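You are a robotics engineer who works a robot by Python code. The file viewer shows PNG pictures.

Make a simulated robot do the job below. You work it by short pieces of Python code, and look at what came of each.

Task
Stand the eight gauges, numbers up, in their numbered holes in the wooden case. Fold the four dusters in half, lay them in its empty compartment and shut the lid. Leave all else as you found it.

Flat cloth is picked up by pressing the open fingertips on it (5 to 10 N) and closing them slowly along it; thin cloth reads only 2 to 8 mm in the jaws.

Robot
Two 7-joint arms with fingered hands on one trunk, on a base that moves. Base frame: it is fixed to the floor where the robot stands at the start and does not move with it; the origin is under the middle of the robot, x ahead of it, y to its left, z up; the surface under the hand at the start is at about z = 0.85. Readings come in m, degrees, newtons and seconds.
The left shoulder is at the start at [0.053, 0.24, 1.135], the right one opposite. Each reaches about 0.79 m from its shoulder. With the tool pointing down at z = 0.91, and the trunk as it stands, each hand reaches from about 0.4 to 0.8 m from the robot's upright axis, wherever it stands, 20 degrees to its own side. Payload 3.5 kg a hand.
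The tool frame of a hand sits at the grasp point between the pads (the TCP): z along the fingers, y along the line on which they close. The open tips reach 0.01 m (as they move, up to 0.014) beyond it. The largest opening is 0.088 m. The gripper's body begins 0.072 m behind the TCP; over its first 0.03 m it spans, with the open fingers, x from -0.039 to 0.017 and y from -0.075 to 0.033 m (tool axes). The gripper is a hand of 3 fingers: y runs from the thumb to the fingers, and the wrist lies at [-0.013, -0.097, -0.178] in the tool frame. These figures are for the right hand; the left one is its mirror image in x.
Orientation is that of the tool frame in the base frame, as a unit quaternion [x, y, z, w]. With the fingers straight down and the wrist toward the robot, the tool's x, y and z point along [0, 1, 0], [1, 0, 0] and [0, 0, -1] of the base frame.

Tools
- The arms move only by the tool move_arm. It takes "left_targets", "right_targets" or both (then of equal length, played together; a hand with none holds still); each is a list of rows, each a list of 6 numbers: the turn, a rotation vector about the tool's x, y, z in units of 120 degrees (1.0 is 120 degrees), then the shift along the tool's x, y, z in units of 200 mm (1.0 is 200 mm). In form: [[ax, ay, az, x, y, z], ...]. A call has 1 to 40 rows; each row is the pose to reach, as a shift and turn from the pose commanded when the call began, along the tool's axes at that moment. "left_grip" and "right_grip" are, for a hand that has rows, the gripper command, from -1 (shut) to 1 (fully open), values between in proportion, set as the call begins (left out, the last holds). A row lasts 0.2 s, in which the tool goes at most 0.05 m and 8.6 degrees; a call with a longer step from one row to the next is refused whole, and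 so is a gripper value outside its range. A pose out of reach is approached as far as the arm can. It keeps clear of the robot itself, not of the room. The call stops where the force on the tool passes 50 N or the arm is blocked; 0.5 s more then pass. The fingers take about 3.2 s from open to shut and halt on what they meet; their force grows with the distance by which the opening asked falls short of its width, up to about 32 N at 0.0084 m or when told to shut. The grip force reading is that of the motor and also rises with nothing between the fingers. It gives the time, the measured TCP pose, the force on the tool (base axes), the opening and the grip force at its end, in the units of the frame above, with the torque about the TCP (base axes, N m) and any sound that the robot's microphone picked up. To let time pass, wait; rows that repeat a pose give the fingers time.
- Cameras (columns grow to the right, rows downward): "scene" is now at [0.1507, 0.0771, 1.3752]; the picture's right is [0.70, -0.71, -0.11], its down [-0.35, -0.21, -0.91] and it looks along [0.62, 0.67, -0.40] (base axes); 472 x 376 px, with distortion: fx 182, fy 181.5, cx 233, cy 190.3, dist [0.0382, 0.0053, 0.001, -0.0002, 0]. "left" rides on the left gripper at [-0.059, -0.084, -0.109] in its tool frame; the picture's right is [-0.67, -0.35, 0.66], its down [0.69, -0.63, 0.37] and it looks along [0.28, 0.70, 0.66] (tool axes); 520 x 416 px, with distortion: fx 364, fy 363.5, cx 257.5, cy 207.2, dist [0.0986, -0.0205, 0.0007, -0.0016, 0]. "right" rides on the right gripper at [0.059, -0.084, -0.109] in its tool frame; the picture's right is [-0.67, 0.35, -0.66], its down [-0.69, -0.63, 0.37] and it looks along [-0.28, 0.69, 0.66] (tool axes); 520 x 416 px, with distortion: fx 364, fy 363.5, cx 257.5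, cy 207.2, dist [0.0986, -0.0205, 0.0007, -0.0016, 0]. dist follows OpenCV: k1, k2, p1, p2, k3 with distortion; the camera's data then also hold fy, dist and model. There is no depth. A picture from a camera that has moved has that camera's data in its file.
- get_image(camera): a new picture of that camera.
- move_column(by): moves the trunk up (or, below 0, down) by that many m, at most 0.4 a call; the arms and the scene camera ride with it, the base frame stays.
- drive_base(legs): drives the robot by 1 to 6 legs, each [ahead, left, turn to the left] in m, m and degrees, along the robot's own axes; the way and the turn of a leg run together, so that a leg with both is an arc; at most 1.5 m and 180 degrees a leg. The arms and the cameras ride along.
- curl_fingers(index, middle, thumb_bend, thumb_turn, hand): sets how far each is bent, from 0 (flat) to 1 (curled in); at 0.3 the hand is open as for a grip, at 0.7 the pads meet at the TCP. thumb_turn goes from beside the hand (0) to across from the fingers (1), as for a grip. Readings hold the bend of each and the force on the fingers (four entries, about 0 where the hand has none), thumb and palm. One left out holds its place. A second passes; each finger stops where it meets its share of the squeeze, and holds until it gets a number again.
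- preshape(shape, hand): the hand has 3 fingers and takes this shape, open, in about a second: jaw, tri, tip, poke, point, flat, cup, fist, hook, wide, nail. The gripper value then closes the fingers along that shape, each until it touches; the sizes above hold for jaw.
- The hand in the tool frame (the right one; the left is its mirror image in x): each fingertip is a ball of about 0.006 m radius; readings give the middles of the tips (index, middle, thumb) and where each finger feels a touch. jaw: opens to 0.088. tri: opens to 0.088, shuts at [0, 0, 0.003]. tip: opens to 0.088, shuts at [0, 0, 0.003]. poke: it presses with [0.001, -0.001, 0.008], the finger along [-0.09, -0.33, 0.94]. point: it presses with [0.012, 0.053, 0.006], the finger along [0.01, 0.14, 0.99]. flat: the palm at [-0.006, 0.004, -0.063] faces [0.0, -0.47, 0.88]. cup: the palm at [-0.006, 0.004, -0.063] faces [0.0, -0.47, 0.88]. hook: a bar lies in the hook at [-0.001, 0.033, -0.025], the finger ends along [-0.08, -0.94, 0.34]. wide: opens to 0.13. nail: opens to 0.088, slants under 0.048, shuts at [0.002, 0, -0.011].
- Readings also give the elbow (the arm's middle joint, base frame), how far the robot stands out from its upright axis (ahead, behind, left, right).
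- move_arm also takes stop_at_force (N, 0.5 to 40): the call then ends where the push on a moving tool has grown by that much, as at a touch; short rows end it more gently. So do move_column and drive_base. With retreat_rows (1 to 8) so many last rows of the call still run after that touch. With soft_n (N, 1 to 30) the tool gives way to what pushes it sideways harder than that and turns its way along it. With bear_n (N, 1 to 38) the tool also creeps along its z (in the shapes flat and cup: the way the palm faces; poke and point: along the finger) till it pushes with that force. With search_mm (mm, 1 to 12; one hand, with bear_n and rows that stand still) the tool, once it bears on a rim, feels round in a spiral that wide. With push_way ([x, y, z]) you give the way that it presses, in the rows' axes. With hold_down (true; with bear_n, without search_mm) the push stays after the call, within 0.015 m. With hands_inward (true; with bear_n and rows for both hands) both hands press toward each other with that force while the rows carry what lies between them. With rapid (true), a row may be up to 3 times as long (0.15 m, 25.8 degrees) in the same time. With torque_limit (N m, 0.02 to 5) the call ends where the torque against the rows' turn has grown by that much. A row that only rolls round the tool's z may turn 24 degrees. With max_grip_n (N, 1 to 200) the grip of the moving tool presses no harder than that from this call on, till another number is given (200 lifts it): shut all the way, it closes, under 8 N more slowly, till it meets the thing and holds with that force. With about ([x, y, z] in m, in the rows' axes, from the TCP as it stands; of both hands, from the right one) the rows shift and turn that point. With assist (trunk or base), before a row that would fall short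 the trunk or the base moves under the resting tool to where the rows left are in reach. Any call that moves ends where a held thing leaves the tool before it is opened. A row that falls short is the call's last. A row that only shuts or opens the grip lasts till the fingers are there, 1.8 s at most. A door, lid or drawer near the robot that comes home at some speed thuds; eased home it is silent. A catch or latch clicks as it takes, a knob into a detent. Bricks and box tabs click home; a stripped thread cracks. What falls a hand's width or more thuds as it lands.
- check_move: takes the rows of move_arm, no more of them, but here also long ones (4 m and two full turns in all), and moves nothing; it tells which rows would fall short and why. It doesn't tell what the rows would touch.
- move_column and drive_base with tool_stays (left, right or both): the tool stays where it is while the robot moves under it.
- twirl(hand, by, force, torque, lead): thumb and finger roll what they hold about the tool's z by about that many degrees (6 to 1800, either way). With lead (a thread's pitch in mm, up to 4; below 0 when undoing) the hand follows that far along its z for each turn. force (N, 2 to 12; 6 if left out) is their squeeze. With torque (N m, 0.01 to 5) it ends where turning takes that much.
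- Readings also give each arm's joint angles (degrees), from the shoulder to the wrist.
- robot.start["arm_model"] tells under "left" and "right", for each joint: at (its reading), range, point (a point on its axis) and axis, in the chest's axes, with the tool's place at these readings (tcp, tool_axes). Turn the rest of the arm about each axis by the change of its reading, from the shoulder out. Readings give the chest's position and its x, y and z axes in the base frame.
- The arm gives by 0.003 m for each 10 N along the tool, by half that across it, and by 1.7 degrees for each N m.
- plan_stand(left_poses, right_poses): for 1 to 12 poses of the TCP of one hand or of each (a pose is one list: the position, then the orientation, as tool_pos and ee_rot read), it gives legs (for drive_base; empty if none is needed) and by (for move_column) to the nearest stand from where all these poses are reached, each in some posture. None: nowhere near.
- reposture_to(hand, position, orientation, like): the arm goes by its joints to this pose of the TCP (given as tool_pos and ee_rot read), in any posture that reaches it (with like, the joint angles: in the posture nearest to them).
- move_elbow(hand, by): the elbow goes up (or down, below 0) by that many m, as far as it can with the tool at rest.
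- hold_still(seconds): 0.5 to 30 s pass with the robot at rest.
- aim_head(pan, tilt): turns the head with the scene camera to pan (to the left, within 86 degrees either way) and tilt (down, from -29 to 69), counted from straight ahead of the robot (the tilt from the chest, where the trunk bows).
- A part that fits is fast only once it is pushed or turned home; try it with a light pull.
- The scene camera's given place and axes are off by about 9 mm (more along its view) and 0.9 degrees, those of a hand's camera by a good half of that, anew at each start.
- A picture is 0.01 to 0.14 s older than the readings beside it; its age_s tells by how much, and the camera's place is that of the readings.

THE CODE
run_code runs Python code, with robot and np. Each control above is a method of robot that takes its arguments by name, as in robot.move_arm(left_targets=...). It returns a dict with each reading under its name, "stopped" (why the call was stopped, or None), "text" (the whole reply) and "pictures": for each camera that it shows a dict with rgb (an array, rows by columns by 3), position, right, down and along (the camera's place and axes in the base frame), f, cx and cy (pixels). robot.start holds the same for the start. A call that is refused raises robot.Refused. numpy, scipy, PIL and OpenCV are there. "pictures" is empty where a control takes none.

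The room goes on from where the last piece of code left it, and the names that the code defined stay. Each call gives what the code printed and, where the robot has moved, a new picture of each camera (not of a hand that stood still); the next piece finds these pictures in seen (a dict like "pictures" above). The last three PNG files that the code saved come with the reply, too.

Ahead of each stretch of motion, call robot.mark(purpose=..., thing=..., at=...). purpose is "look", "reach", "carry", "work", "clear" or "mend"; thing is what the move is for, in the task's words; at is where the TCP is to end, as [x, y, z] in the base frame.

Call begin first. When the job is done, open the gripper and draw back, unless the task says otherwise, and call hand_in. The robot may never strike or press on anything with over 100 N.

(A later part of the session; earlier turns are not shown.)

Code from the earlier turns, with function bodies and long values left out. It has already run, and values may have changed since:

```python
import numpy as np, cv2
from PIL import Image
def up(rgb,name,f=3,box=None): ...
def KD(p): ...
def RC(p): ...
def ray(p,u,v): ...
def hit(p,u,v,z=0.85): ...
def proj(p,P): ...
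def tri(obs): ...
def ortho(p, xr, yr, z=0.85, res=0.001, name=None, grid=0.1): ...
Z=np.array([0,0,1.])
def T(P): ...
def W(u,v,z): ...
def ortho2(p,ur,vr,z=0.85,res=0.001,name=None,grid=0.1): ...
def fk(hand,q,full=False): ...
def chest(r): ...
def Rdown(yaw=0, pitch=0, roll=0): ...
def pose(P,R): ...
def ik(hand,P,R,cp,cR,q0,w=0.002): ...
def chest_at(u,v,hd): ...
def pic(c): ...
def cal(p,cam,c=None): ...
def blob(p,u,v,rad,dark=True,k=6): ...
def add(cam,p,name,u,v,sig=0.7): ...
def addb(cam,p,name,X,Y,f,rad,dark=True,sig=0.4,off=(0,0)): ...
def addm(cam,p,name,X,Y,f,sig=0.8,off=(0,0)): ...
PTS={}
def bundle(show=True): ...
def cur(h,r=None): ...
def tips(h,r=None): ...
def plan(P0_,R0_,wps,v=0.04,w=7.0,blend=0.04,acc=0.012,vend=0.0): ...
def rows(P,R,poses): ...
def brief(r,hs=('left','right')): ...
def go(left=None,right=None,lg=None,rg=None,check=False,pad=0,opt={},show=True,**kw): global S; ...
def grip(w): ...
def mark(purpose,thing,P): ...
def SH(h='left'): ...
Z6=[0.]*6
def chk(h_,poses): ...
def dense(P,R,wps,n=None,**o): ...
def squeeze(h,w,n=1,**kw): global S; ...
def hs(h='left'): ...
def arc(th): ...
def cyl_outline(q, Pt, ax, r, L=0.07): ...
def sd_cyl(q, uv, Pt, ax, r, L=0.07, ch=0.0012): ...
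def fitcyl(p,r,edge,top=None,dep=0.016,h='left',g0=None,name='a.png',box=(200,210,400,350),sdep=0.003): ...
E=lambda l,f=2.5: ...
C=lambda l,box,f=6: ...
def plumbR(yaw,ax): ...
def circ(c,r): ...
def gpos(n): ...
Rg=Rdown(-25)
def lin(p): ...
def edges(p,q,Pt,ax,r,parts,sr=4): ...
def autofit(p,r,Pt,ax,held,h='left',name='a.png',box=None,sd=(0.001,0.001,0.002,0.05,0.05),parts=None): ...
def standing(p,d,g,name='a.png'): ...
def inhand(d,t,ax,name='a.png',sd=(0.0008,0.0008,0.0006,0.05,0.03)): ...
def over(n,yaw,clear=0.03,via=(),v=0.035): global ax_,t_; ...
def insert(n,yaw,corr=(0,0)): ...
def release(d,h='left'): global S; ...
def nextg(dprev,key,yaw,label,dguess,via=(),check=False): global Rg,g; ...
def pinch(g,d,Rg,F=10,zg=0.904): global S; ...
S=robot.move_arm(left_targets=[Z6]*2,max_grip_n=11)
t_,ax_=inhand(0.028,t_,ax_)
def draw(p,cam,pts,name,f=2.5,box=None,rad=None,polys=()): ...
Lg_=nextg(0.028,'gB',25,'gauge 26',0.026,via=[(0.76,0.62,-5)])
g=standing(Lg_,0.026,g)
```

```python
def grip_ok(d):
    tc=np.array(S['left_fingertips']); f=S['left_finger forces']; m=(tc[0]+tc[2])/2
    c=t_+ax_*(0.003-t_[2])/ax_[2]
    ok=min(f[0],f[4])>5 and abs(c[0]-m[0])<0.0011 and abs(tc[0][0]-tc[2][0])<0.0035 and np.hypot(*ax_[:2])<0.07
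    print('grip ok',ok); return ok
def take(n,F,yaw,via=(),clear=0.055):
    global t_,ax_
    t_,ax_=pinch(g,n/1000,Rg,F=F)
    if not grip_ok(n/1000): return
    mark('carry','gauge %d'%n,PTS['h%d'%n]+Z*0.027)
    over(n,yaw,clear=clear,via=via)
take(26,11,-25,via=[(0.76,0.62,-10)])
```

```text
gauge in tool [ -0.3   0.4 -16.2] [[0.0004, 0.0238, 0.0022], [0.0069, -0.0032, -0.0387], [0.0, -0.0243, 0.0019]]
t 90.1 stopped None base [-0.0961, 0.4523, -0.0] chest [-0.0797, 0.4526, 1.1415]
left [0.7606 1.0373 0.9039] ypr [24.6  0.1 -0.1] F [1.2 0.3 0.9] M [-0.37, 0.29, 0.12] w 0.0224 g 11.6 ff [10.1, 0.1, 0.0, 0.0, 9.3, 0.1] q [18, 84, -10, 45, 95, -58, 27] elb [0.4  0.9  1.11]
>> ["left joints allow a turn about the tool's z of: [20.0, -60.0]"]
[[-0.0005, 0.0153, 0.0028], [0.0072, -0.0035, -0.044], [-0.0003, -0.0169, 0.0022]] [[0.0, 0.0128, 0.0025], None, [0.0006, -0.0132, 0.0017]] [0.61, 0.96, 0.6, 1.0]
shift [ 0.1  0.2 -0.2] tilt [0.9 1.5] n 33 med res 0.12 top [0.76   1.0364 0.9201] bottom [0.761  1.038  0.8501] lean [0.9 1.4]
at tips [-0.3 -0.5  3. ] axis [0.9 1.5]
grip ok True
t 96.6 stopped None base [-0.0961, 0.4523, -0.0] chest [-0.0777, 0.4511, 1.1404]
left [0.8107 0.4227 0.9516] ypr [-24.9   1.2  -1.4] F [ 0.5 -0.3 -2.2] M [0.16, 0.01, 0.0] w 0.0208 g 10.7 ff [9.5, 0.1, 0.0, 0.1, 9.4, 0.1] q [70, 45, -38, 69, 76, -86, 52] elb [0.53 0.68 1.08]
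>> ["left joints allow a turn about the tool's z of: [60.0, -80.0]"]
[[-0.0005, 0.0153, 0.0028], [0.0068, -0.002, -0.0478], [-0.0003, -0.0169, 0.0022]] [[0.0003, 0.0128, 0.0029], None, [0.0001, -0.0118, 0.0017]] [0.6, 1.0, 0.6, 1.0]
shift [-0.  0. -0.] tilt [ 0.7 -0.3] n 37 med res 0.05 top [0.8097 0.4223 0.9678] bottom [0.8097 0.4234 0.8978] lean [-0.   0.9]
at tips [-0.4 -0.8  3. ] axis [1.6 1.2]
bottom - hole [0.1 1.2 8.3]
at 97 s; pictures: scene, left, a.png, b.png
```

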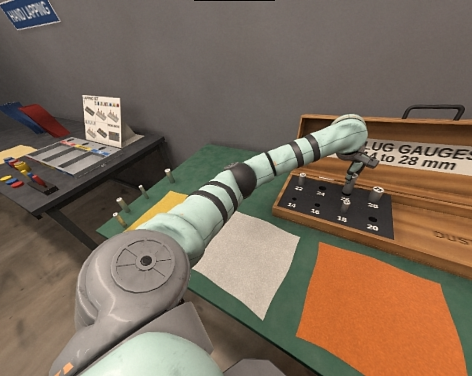

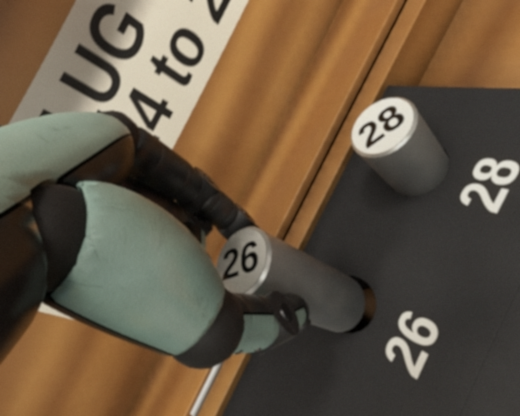

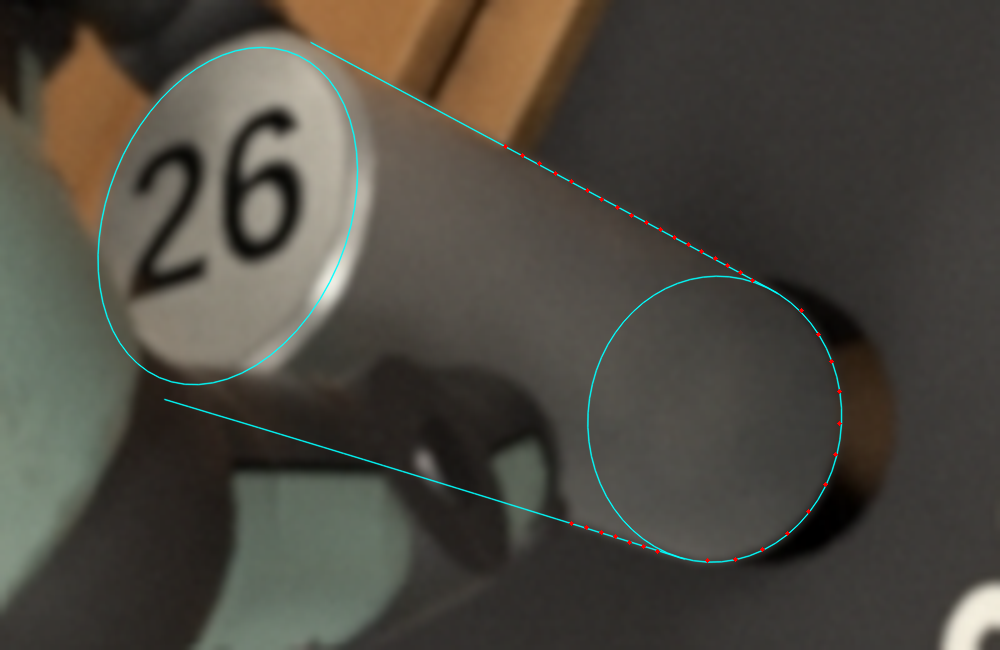

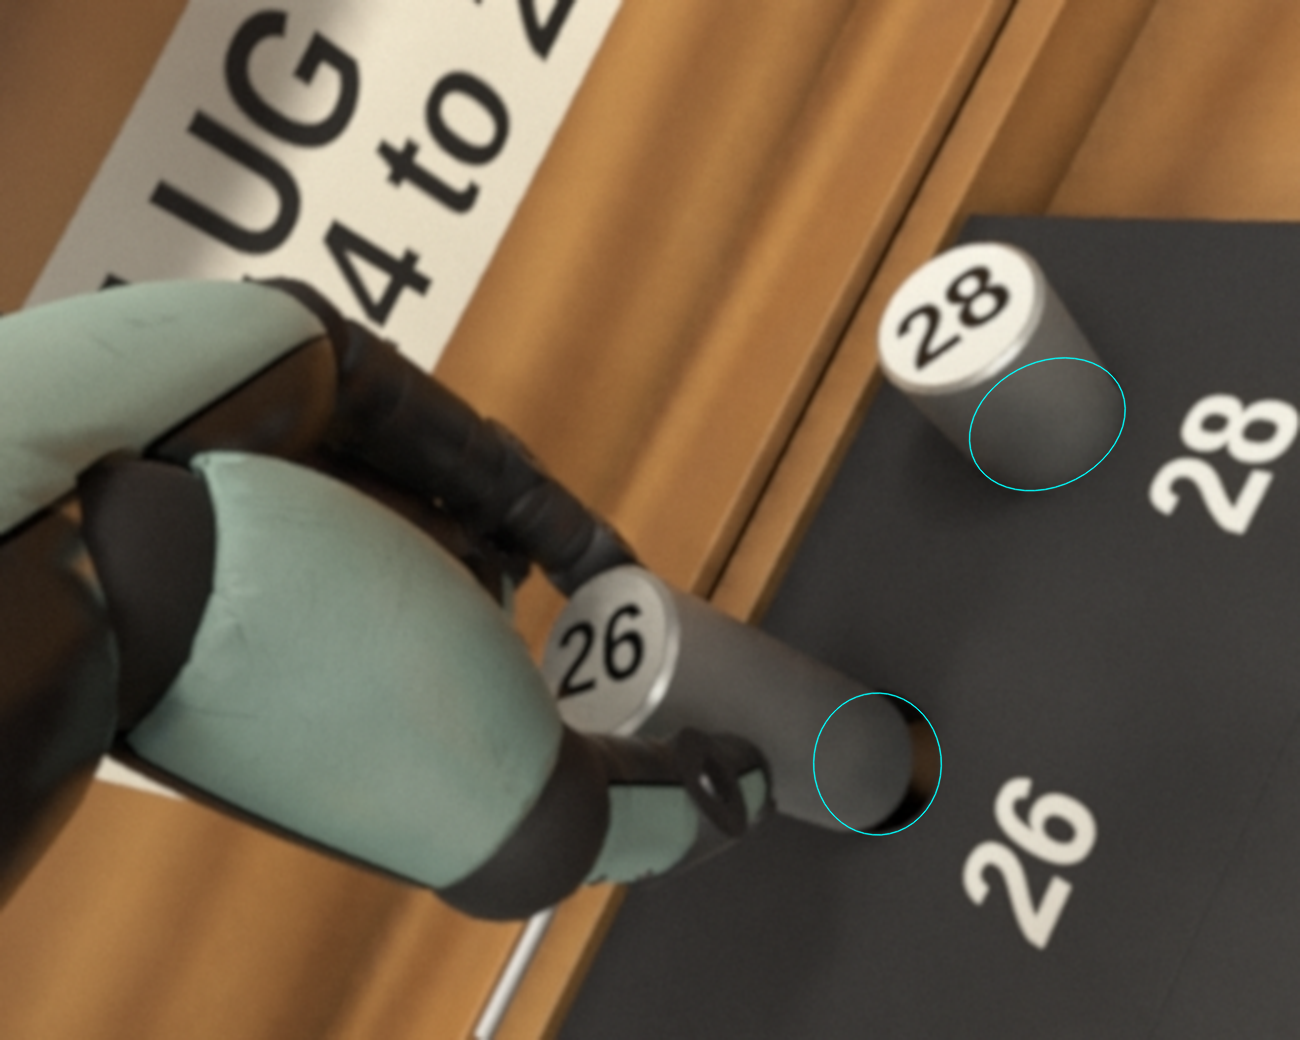

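```python
dz=insert(26,-25,(-0.0002,0))
def homed(dz): return dz<-0.025 and S['left_wrist_force'][2]<4
if homed(dz):
    import shutil; shutil.copy('b.png','c.png')
    Lg_=nextg(0.026,'gC',35,'gauge 24',0.024,via=[(0.75,0.62,-5)])
    g=standing(Lg_,0.024,g)
```

```text
t 98.9 stopped None base [-0.0961, 0.4523, -0.0] chest [-0.0778, 0.4512, 1.1404]
left [0.8109 0.422  0.9168] ypr [-24.9   0.3  -2. ] F [ 0.5  1.5 -2.4] M [-0.29, 0.22, 0.02] w 0.0208 g 10.5 ff [9.6, 0.0, 0.1, 0.1, 9.5, 0.0] q [67, 44, -38, 68, 73, -80, 50] elb [0.53 0.68 1.06]
>> ["left joints allow a turn about the tool's z of: [50.0, -80.0]"]
[[-0.0005, 0.0153, 0.0028], [0.0068, -0.002, -0.0478], [-0.0003, -0.0169, 0.0022]] [[0.0002, 0.0131, 0.0034], None, [0.0, -0.0134, 0.0017]] [0.6, 1.0, 0.6, 1.0]
bottom - hole [  0.6  -0.5 -26.5]
t 105.8 stopped None base [-0.0961, 0.4523, -0.0] chest [-0.0799, 0.4525, 1.1404]
left [0.653  1.1228 0.9506] ypr [34.9  0.1  0.2] F [-0.1  0.3 -0.7] M [-0.25, 0.2, 0.31] w 0.0419 g 0.1 ff [0.0, 0.0, 0.0, 0.0, 0.0, 0.0] q [32, 114, -80, 59, 152, -31, 8] elb [0.36 0.91 1.24]
>> ["left joints allow a turn about the tool's z of: [0.0, 0.0]"]
shift [ 0.3 -2.8  0.1] tilt [0.1 0.1] n 68 med res 0.16 top [0.6495 1.1205 0.9199] bottom [0.6496 1.1206 0.8499] lean [0.  0.1]
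at 106 s; pictures: scene, left, c.png, b.png, a.png
```

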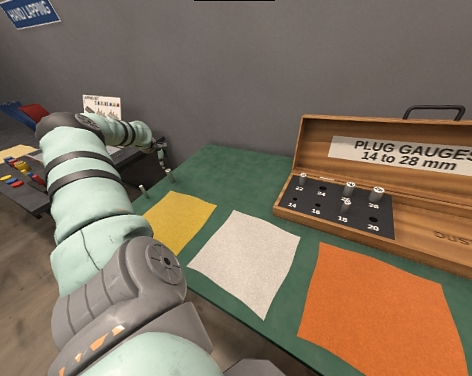

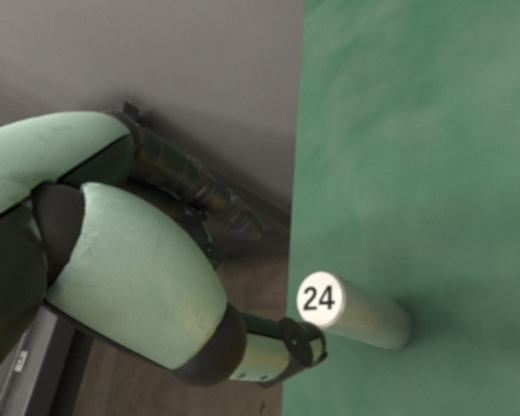

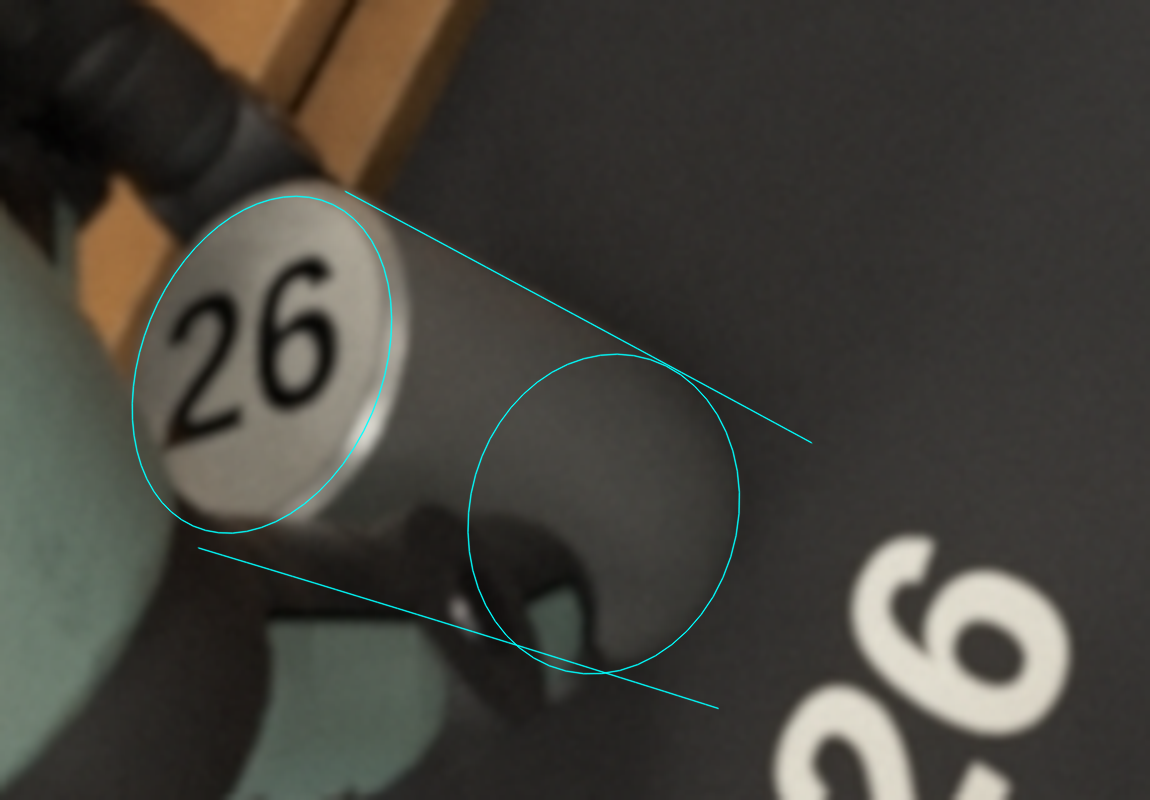

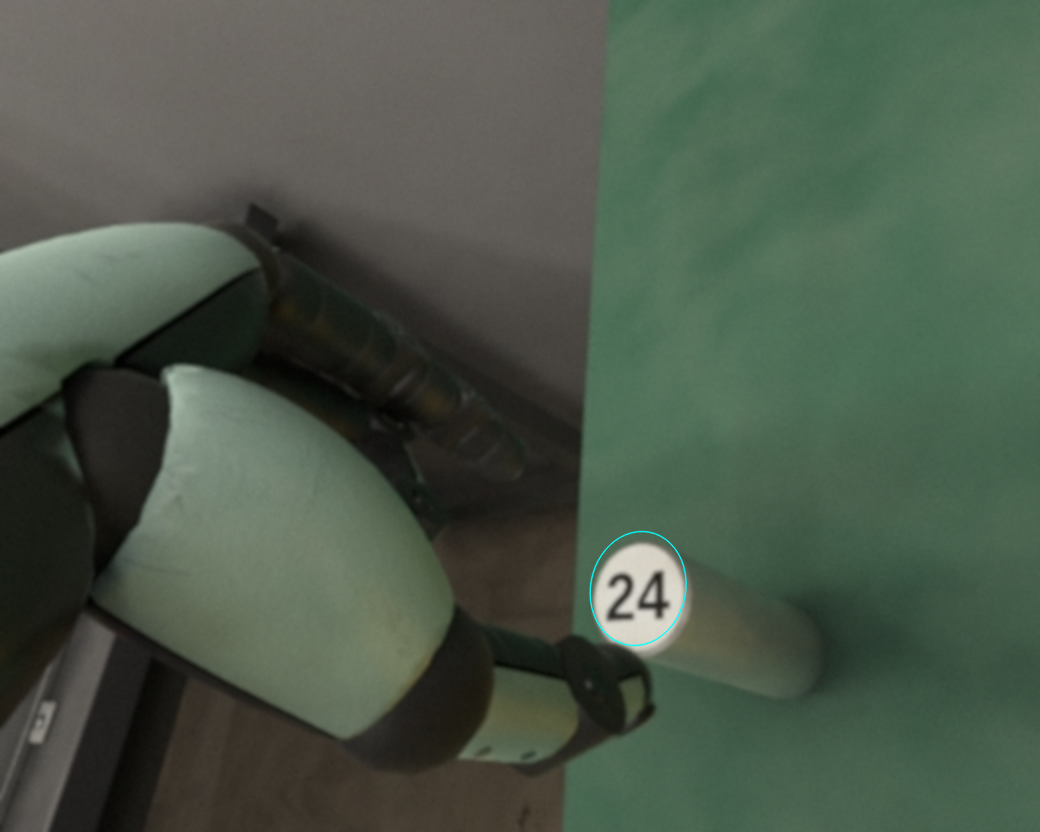

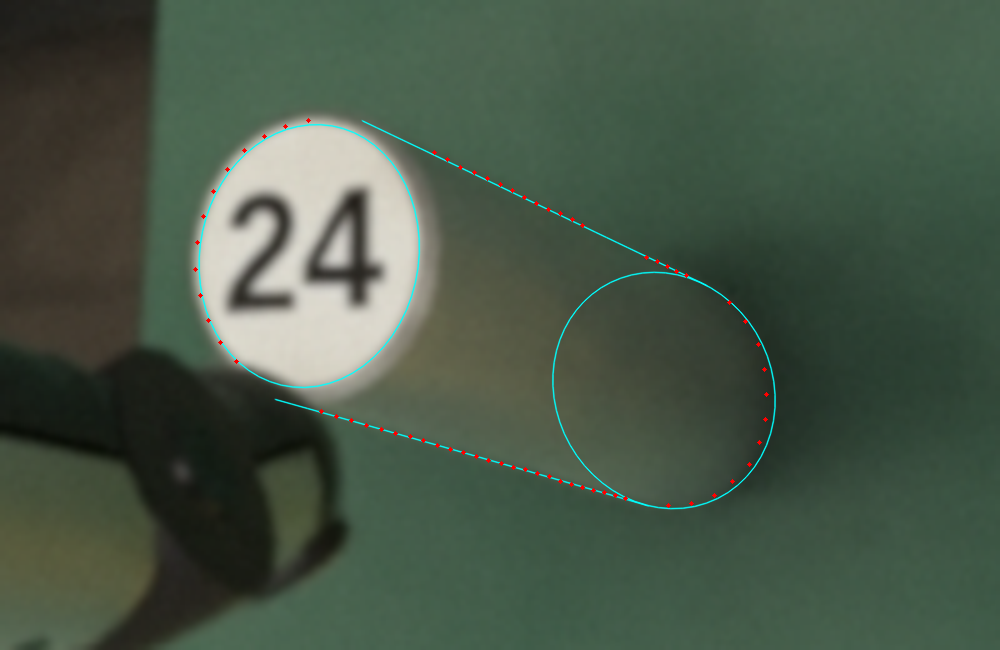

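```python
P,R=cur('left'); h=T(PTS['h24'])
ps=dense(P,R,[(np.r_[g[:2],0.904],Rg)],n=3)+dense(np.r_[g[:2],0.904],Rg,[(np.r_[g[:2],1.0],None),(W(0.74,0.66,1.0),Rdown(-8)),(W(h[0],h[1],1.0),Rdown(-22)),(W(h[0],h[1],0.916),None)],n=25)
print(chk('left',ps))
print(S['text'][-900:])
```

```text
every row is in reach
3, 7.6]
left_elbow: [-0.016, 0.976, 1.235]
right_tool_pos: [0.3393, 0.1696, 1.102]
right_ee_rot: [0.703, 0.711, 0.001, 0.003]
right_wrist_force: [1.9, -2.4, 0.1]
right_wrist_torque: [0.21, 0.19, -0.02]
right_width: 0.0876
right_grip_force: 0.0
right_shape: jaw
right_bend: [0.3, 0.3, 0.3, 0.97]
right_finger forces: [0.0, 0.1, 0.1, 0.0, 0.0, 0.1]
right_fingertips: [[0.0052, 0.0491, 0.0022], [-0.0083, 0.0501, 0.0028], [0.0001, -0.0504, 0.0013]]
right_joint angles: [119.3, 101.7, -90.7, 131.5, -118.3, 80.9, -145.1]
right_elbow: [0.045, -0.056, 1.267]
left joints allow a turn about the tool's z of: [0.0, 0.0]
trunk travel left (down, up): [-0.218, 0.236]
robot x, y, heading: [-0.0961, 0.4523, -0.0]
stands out: [0.5, 0.24, 0.88, 0.58]
chest position: [-0.0799, 0.4525, 1.1404]
chest axes: [[0.9886, -0.0018, -0.1503], [0.0017, 1.0, -0.0011], [0.1503, 0.0008, 0.9886]]
head pan, tilt: [51.9, 35.9]
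at 106 s; pictures: scene
```

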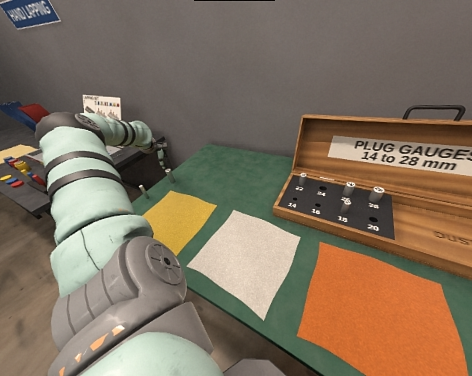

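```python
take(24,10.5,-22,via=[(0.74,0.66,-8)])
```

```text
gauge in tool [ -0.1   0.5 -16.1] [[0.0003, 0.0228, 0.0028], [0.0068, -0.0036, -0.0386], [-0.0007, -0.0229, 0.0018]]
t 108.7 stopped None base [-0.0961, 0.4523, -0.0] chest [-0.0798, 0.4526, 1.1404]
left [0.6498 1.1199 0.9037] ypr [34.9 -0.1 -0.2] F [-0.7  0.7  0.4] M [-0.22, 0.08, 0.25] w 0.0242 g 6.8 ff [4.8, 0.1, 0.0, 0.0, 4.8, 0.0] q [30, 110, -82, 60, 155, -24, 3] elb [0.36 0.91 1.22]
>> ["left joints allow a turn about the tool's z of: [0.0, 0.0]"]
[[-0.0017, 0.0161, 0.0024], [0.0075, -0.0034, -0.0455], [-0.0001, -0.0159, 0.0017]] [[0.0006, 0.0121, 0.0031], None, [0.0008, -0.0118, 0.0022]] [0.61, 0.97, 0.6, 1.0]
shift [ 1.4  0.  -0.1] tilt [1.1 0.6] n 32 med res 0.13 top [0.6496 1.1201 0.92  ] bottom [0.6496 1.1214 0.85  ] lean [0.1 1.1]
at tips [0.5 0.2 3. ] axis [1.1 0.6]
grip ok False
at 109 s; pictures: scene, left, a.png
```

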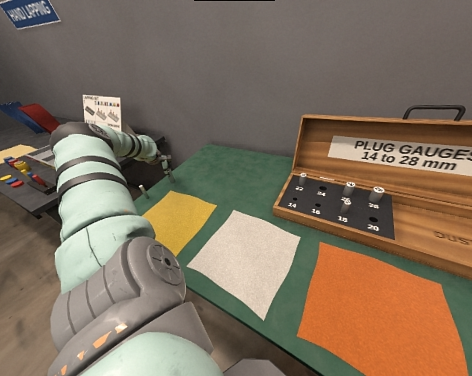

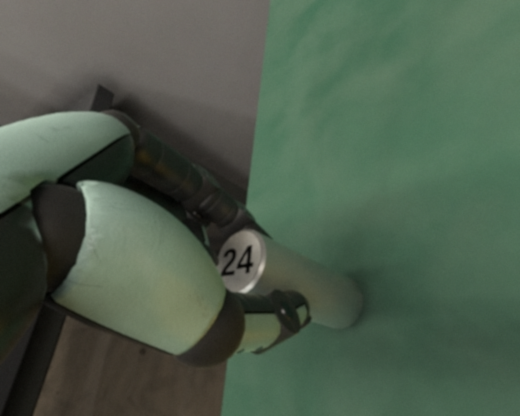

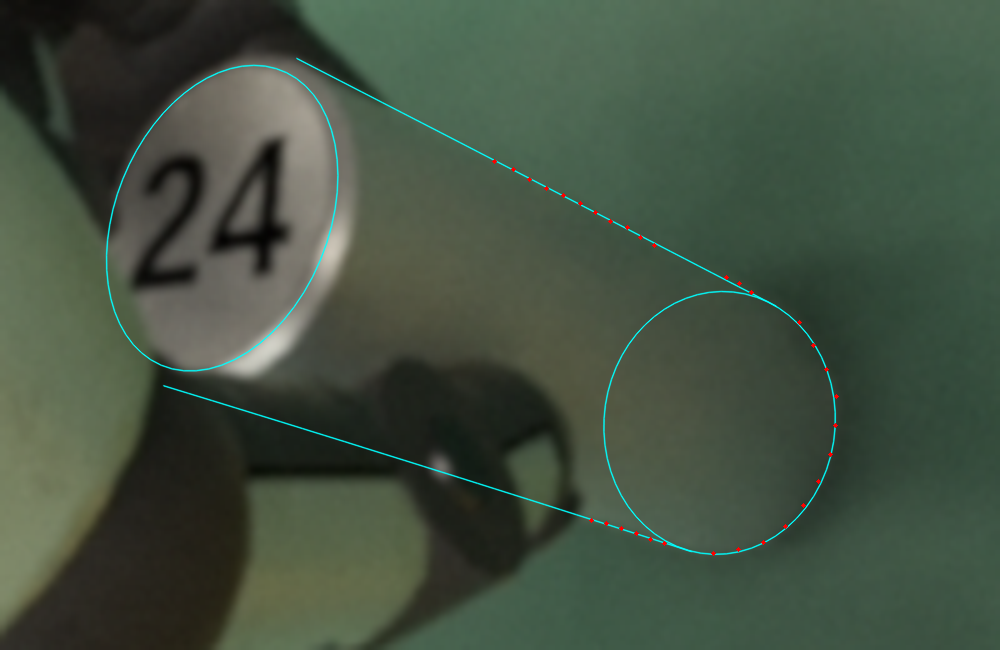

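```python
S=robot.hold_still(seconds=0.5); brief(S,['left']); hs()
def grip_ok(d):
    tc=S['left_touch']; f=S['left_finger forces']; c=t_+ax_*(0.003-t_[2])/ax_[2]
    ok=tc[0] is not None and tc[2] is not None and min(f[0],f[4])>6 and abs(c[0]-(tc[0][0]+tc[2][0])/2)<0.0015 and abs(tc[0][0]-tc[2][0])<0.0035 and np.hypot(*ax_[:2])<0.07
    print('grip ok',ok); return ok
t_,ax_=inhand(0.024,t_,ax_)
if grip_ok(0.024):
    mark('carry','gauge 24',PTS['h24']+Z*0.027); over(24,-22,clear=0.055,via=[(0.74,0.66,-8)])
```

```text
t 109.2 stopped None base [-0.0961, 0.4523, -0.0] chest [-0.0798, 0.4525, 1.1404]
left [0.6498 1.1198 0.9038] ypr [34.9 -0.1 -0.2] F [-0.7  0.7  0.2] M [-0.22, 0.1, 0.22] w 0.0226 g 8.6 ff [6.0, 0.1, 0.1, 0.0, 5.8, 0.0] q [30, 110, -82, 60, 155, -24, 3] elb [0.36 0.91 1.22]
[[-0.0008, 0.0162, 0.0026], [0.0067, -0.0018, -0.0482], [-0.0009, -0.0159, 0.0027]] [[0.0003, 0.0115, 0.0034], None, [0.0004, -0.0125, 0.0016]] [0.61, 1.0, 0.6, 1.0]
shift [ 1.4 -0.2 -0.1] tilt [0.1 0.3] n 33 med res 0.13 top [0.6494 1.1198 0.9202] bottom [0.6497 1.1213 0.8502] lean [0.2 1.3]
at tips [ 0.6 -0.1  3. ] axis [1.1 0.9]
grip ok False
at 109 s; pictures: scene, a.png
```

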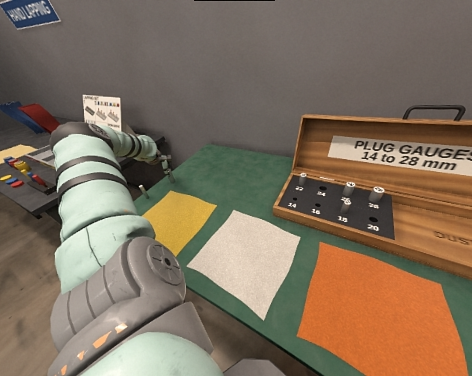

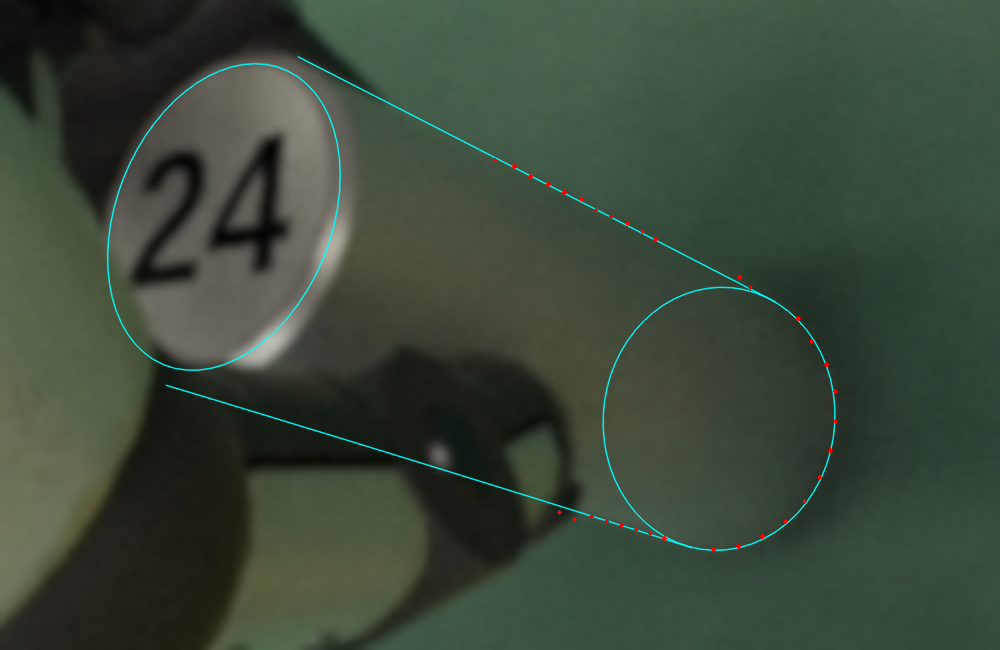

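```python
S=robot.move_arm(left_targets=[Z6]*2,left_grip=-1,max_grip_n=12); brief(S,['left']); hs()
t_,ax_=inhand(0.024,t_,ax_)
if grip_ok(0.024) and S['left_finger forces'][0]>7.3:
    mark('carry','gauge 24',PTS['h24']+Z*0.027); over(24,-22,clear=0.055,via=[(0.74,0.66,-8)])
```

```text
t 109.9 stopped None base [-0.0961, 0.4523, -0.0] chest [-0.0798, 0.4524, 1.1404]
left [0.6497 1.1198 0.9039] ypr [34.9 -0.1 -0.2] F [-0.6  0.8 -0.3] M [-0.28, 0.09, 0.2] w 0.0208 g 11.5 ff [9.3, 0.0, 0.0, 0.0, 9.0, 0.0] q [30, 110, -82, 60, 155, -24, 3] elb [0.36 0.91 1.22]
>> ["left joints allow a turn about the tool's z of: [0.0, 0.0]"]
[[-0.0008, 0.0149, 0.0019], [0.0071, -0.0018, -0.0489], [-0.0009, -0.0159, 0.0027]] [[0.0, 0.0124, 0.0032], None, [0.0001, -0.0118, 0.0027]] [0.61, 1.0, 0.61, 1.0]
shift [ 0.9 -0.1 -0.1] tilt [0.4 0.7] n 34 med res 0.03 top [0.649  1.1189 0.9204] bottom [0.6497 1.1213 0.8504] lean [0.6 2. ]
at tips [ 0.1 -0.6  3. ] axis [1.5 1.6]
grip ok True
t 117.0 stopped None base [-0.0961, 0.4523, -0.0] chest [-0.0781, 0.4514, 1.1409]
left [0.8096 0.496  0.952 ] ypr [-21.7   1.   -2.1] F [-0.2 -0.  -2.2] M [0.07, 0.19, 0.07] w 0.019 g 12.1 ff [10.3, 0.1, 0.0, 0.0, 10.1, 0.0] q [65, 57, -40, 76, 82, -82, 53] elb [0.52 0.74 1.09]
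>> ["left joints allow a turn about the tool's z of: [70.0, -100.0]"]
[[-0.0004, 0.0145, 0.0037], [0.0071, -0.0018, -0.0489], [-0.0009, -0.0159, 0.0027]] [[0.0001, 0.0124, 0.0034], None, [-0.0006, -0.0122, 0.0017]] [0.61, 1.0, 0.62, 1.0]
shift [ 0.8 -0.5  0. ] tilt [-0.6 -0.8] n 38 med res 0.03 top [0.8087 0.4966 0.9685] bottom [0.8074 0.4964 0.8985] lean [-1.  -0.2]
at tips [ 0.1 -1.3  3. ] axis [1.  0.8]
bottom - hole [-1.4  0.1  8.9]
at 117 s; pictures: scene, left, a.png, b.png
```

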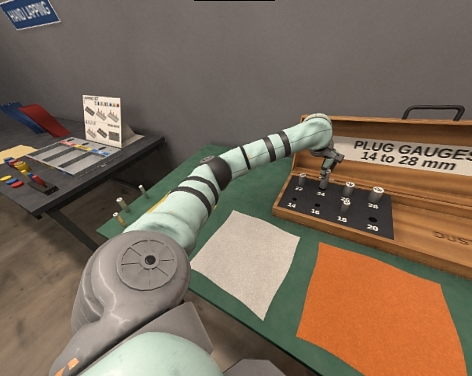

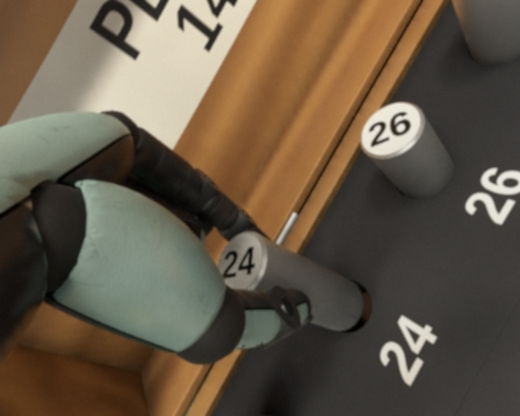

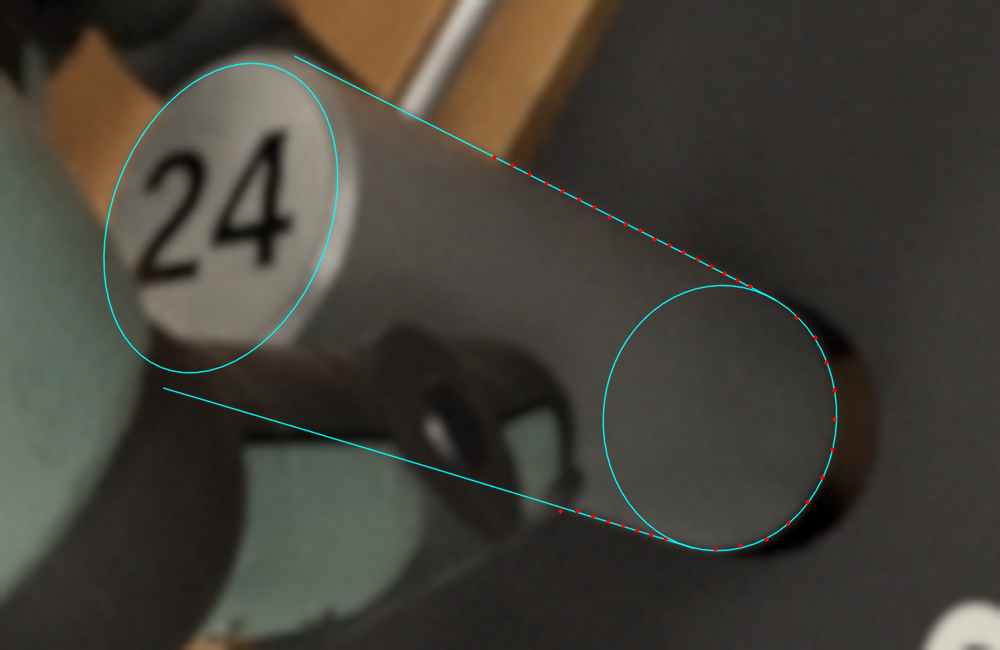

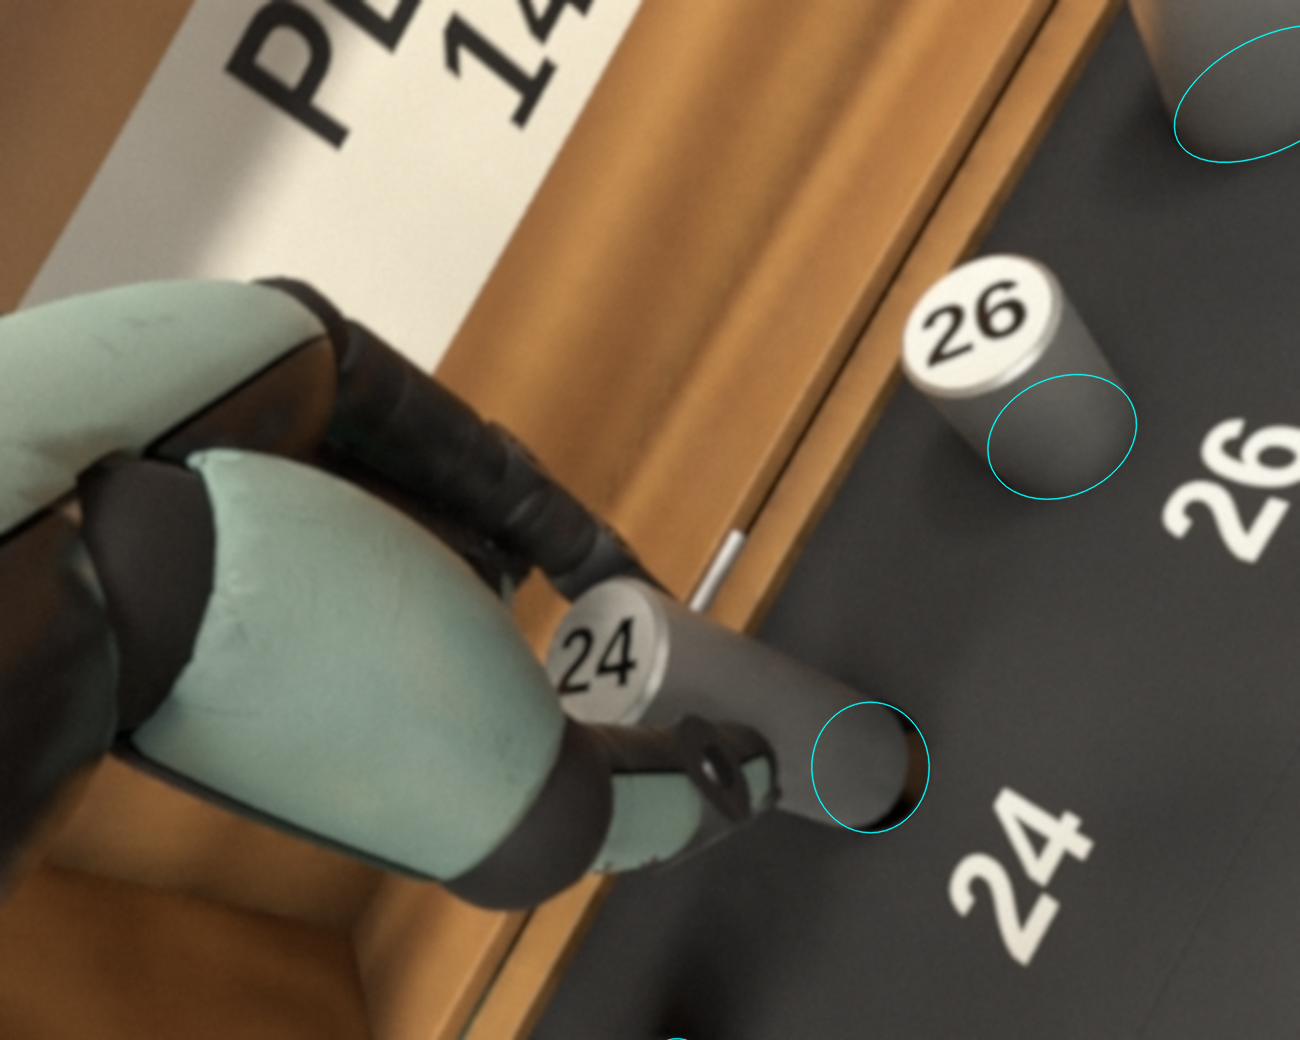

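```python
dz=insert(24,-22,(-0.0002,0))
if homed(dz):
    shutil.copy('b.png','c.png')
    for yw in(20,35,50): nextg(0.024,'gF',yw,'',0.016,via=[(0.60,0.78,0)],check=True)
```

```text
t 119.1 stopped None base [-0.0961, 0.4523, -0.0] chest [-0.0785, 0.4513, 1.141]
left [0.8097 0.4961 0.9166] ypr [-22.1   0.4  -1.2] F [ 0.3 -0.3  0.9] M [0.02, 0.12, 0.09] w 0.0187 g 12.1 ff [10.8, 0.0, 0.1, 0.0, 10.9, 0.1] q [62, 56, -40, 76, 77, -76, 51] elb [0.52 0.74 1.07]
>> ["left joints allow a turn about the tool's z of: [60.0, -100.0]"]
[[-0.0004, 0.0145, 0.0037], [0.0071, -0.0018, -0.0489], [0.0001, -0.0158, 0.0019]] [[0.0014, 0.0126, 0.0033], None, [0.0007, -0.0117, 0.0022]] [0.61, 1.0, 0.61, 1.0]
bottom - hole [ -0.1   0.4 -26.5]
26 rows every row is in reach
left fingertips at the last pose, as now bent (base frame): [[-0.055, 1.168, 0.898], [-0.073, 1.162, 0.95], [-0.078, 1.148, 0.899]]
26 rows every row is in reach
left fingertips at the last pose, as now bent (base frame): [[-0.058, 1.171, 0.898], [-0.074, 1.16, 0.95], [-0.075, 1.145, 0.899]]
26 rows every row is in reach
left fingertips at the last pose, as now bent (base frame): [[-0.062, 1.173, 0.898], [-0.074, 1.159, 0.95], [-0.071, 1.143, 0.899]]
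at 119 s; pictures: scene, left, b.png, c.png
```

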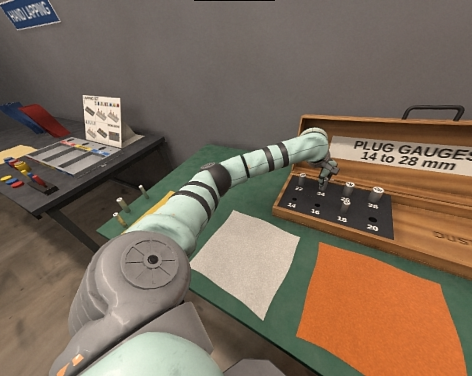

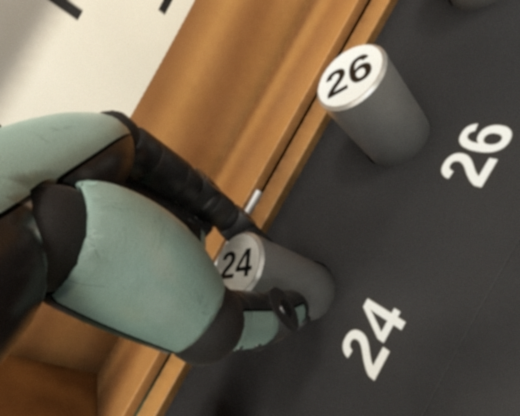

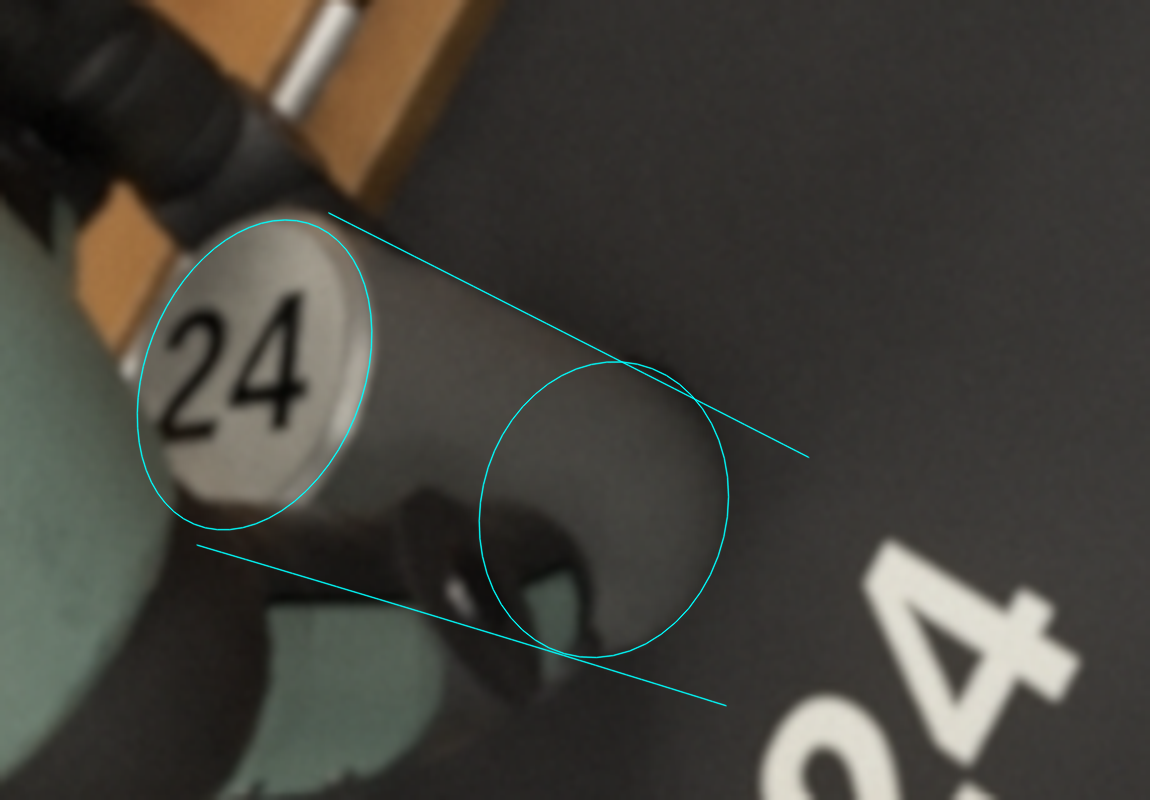

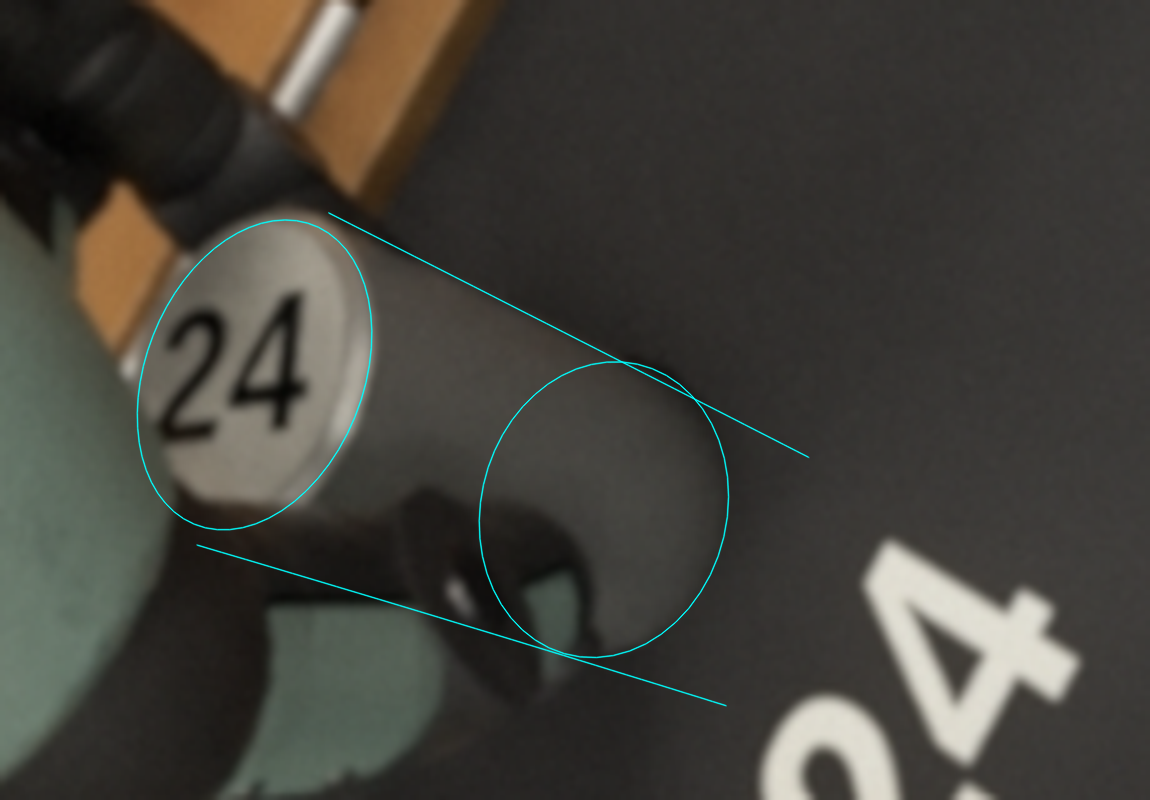

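```python
Lg_=nextg(0.024,'gF',35,'gauge 16',0.016,via=[(0.60,0.78,0)])
g=standing(Lg_,0.016,g)
```

```text
t 126.6 stopped None base [-0.0961, 0.4523, -0.0] chest [-0.0813, 0.4518, 1.1406]
left [0.3771 1.0975 0.9484] ypr [35.  -0.2 -0.1] F [-0.9 -0.4  0.2] M [-0.16, 0.19, 0.29] w 0.0346 g 0.0 ff [0.0, 0.0, 0.0, 0.0, 0.0, 0.0] q [-39, 33, 84, 106, 92, -101, 33] elb [0.09 0.89 0.99]
>> ["left joints allow a turn about the tool's z of: [100.0, -90.0]"]
shift [-0.1 -0.2  0.1] tilt [0.  0.1] n 74 med res 0.03 top [0.376  1.0958 0.9199] bottom [0.3761 1.0959 0.8499] lean [0.  0.1]
at 127 s; pictures: scene, left, b.png, a.png
```

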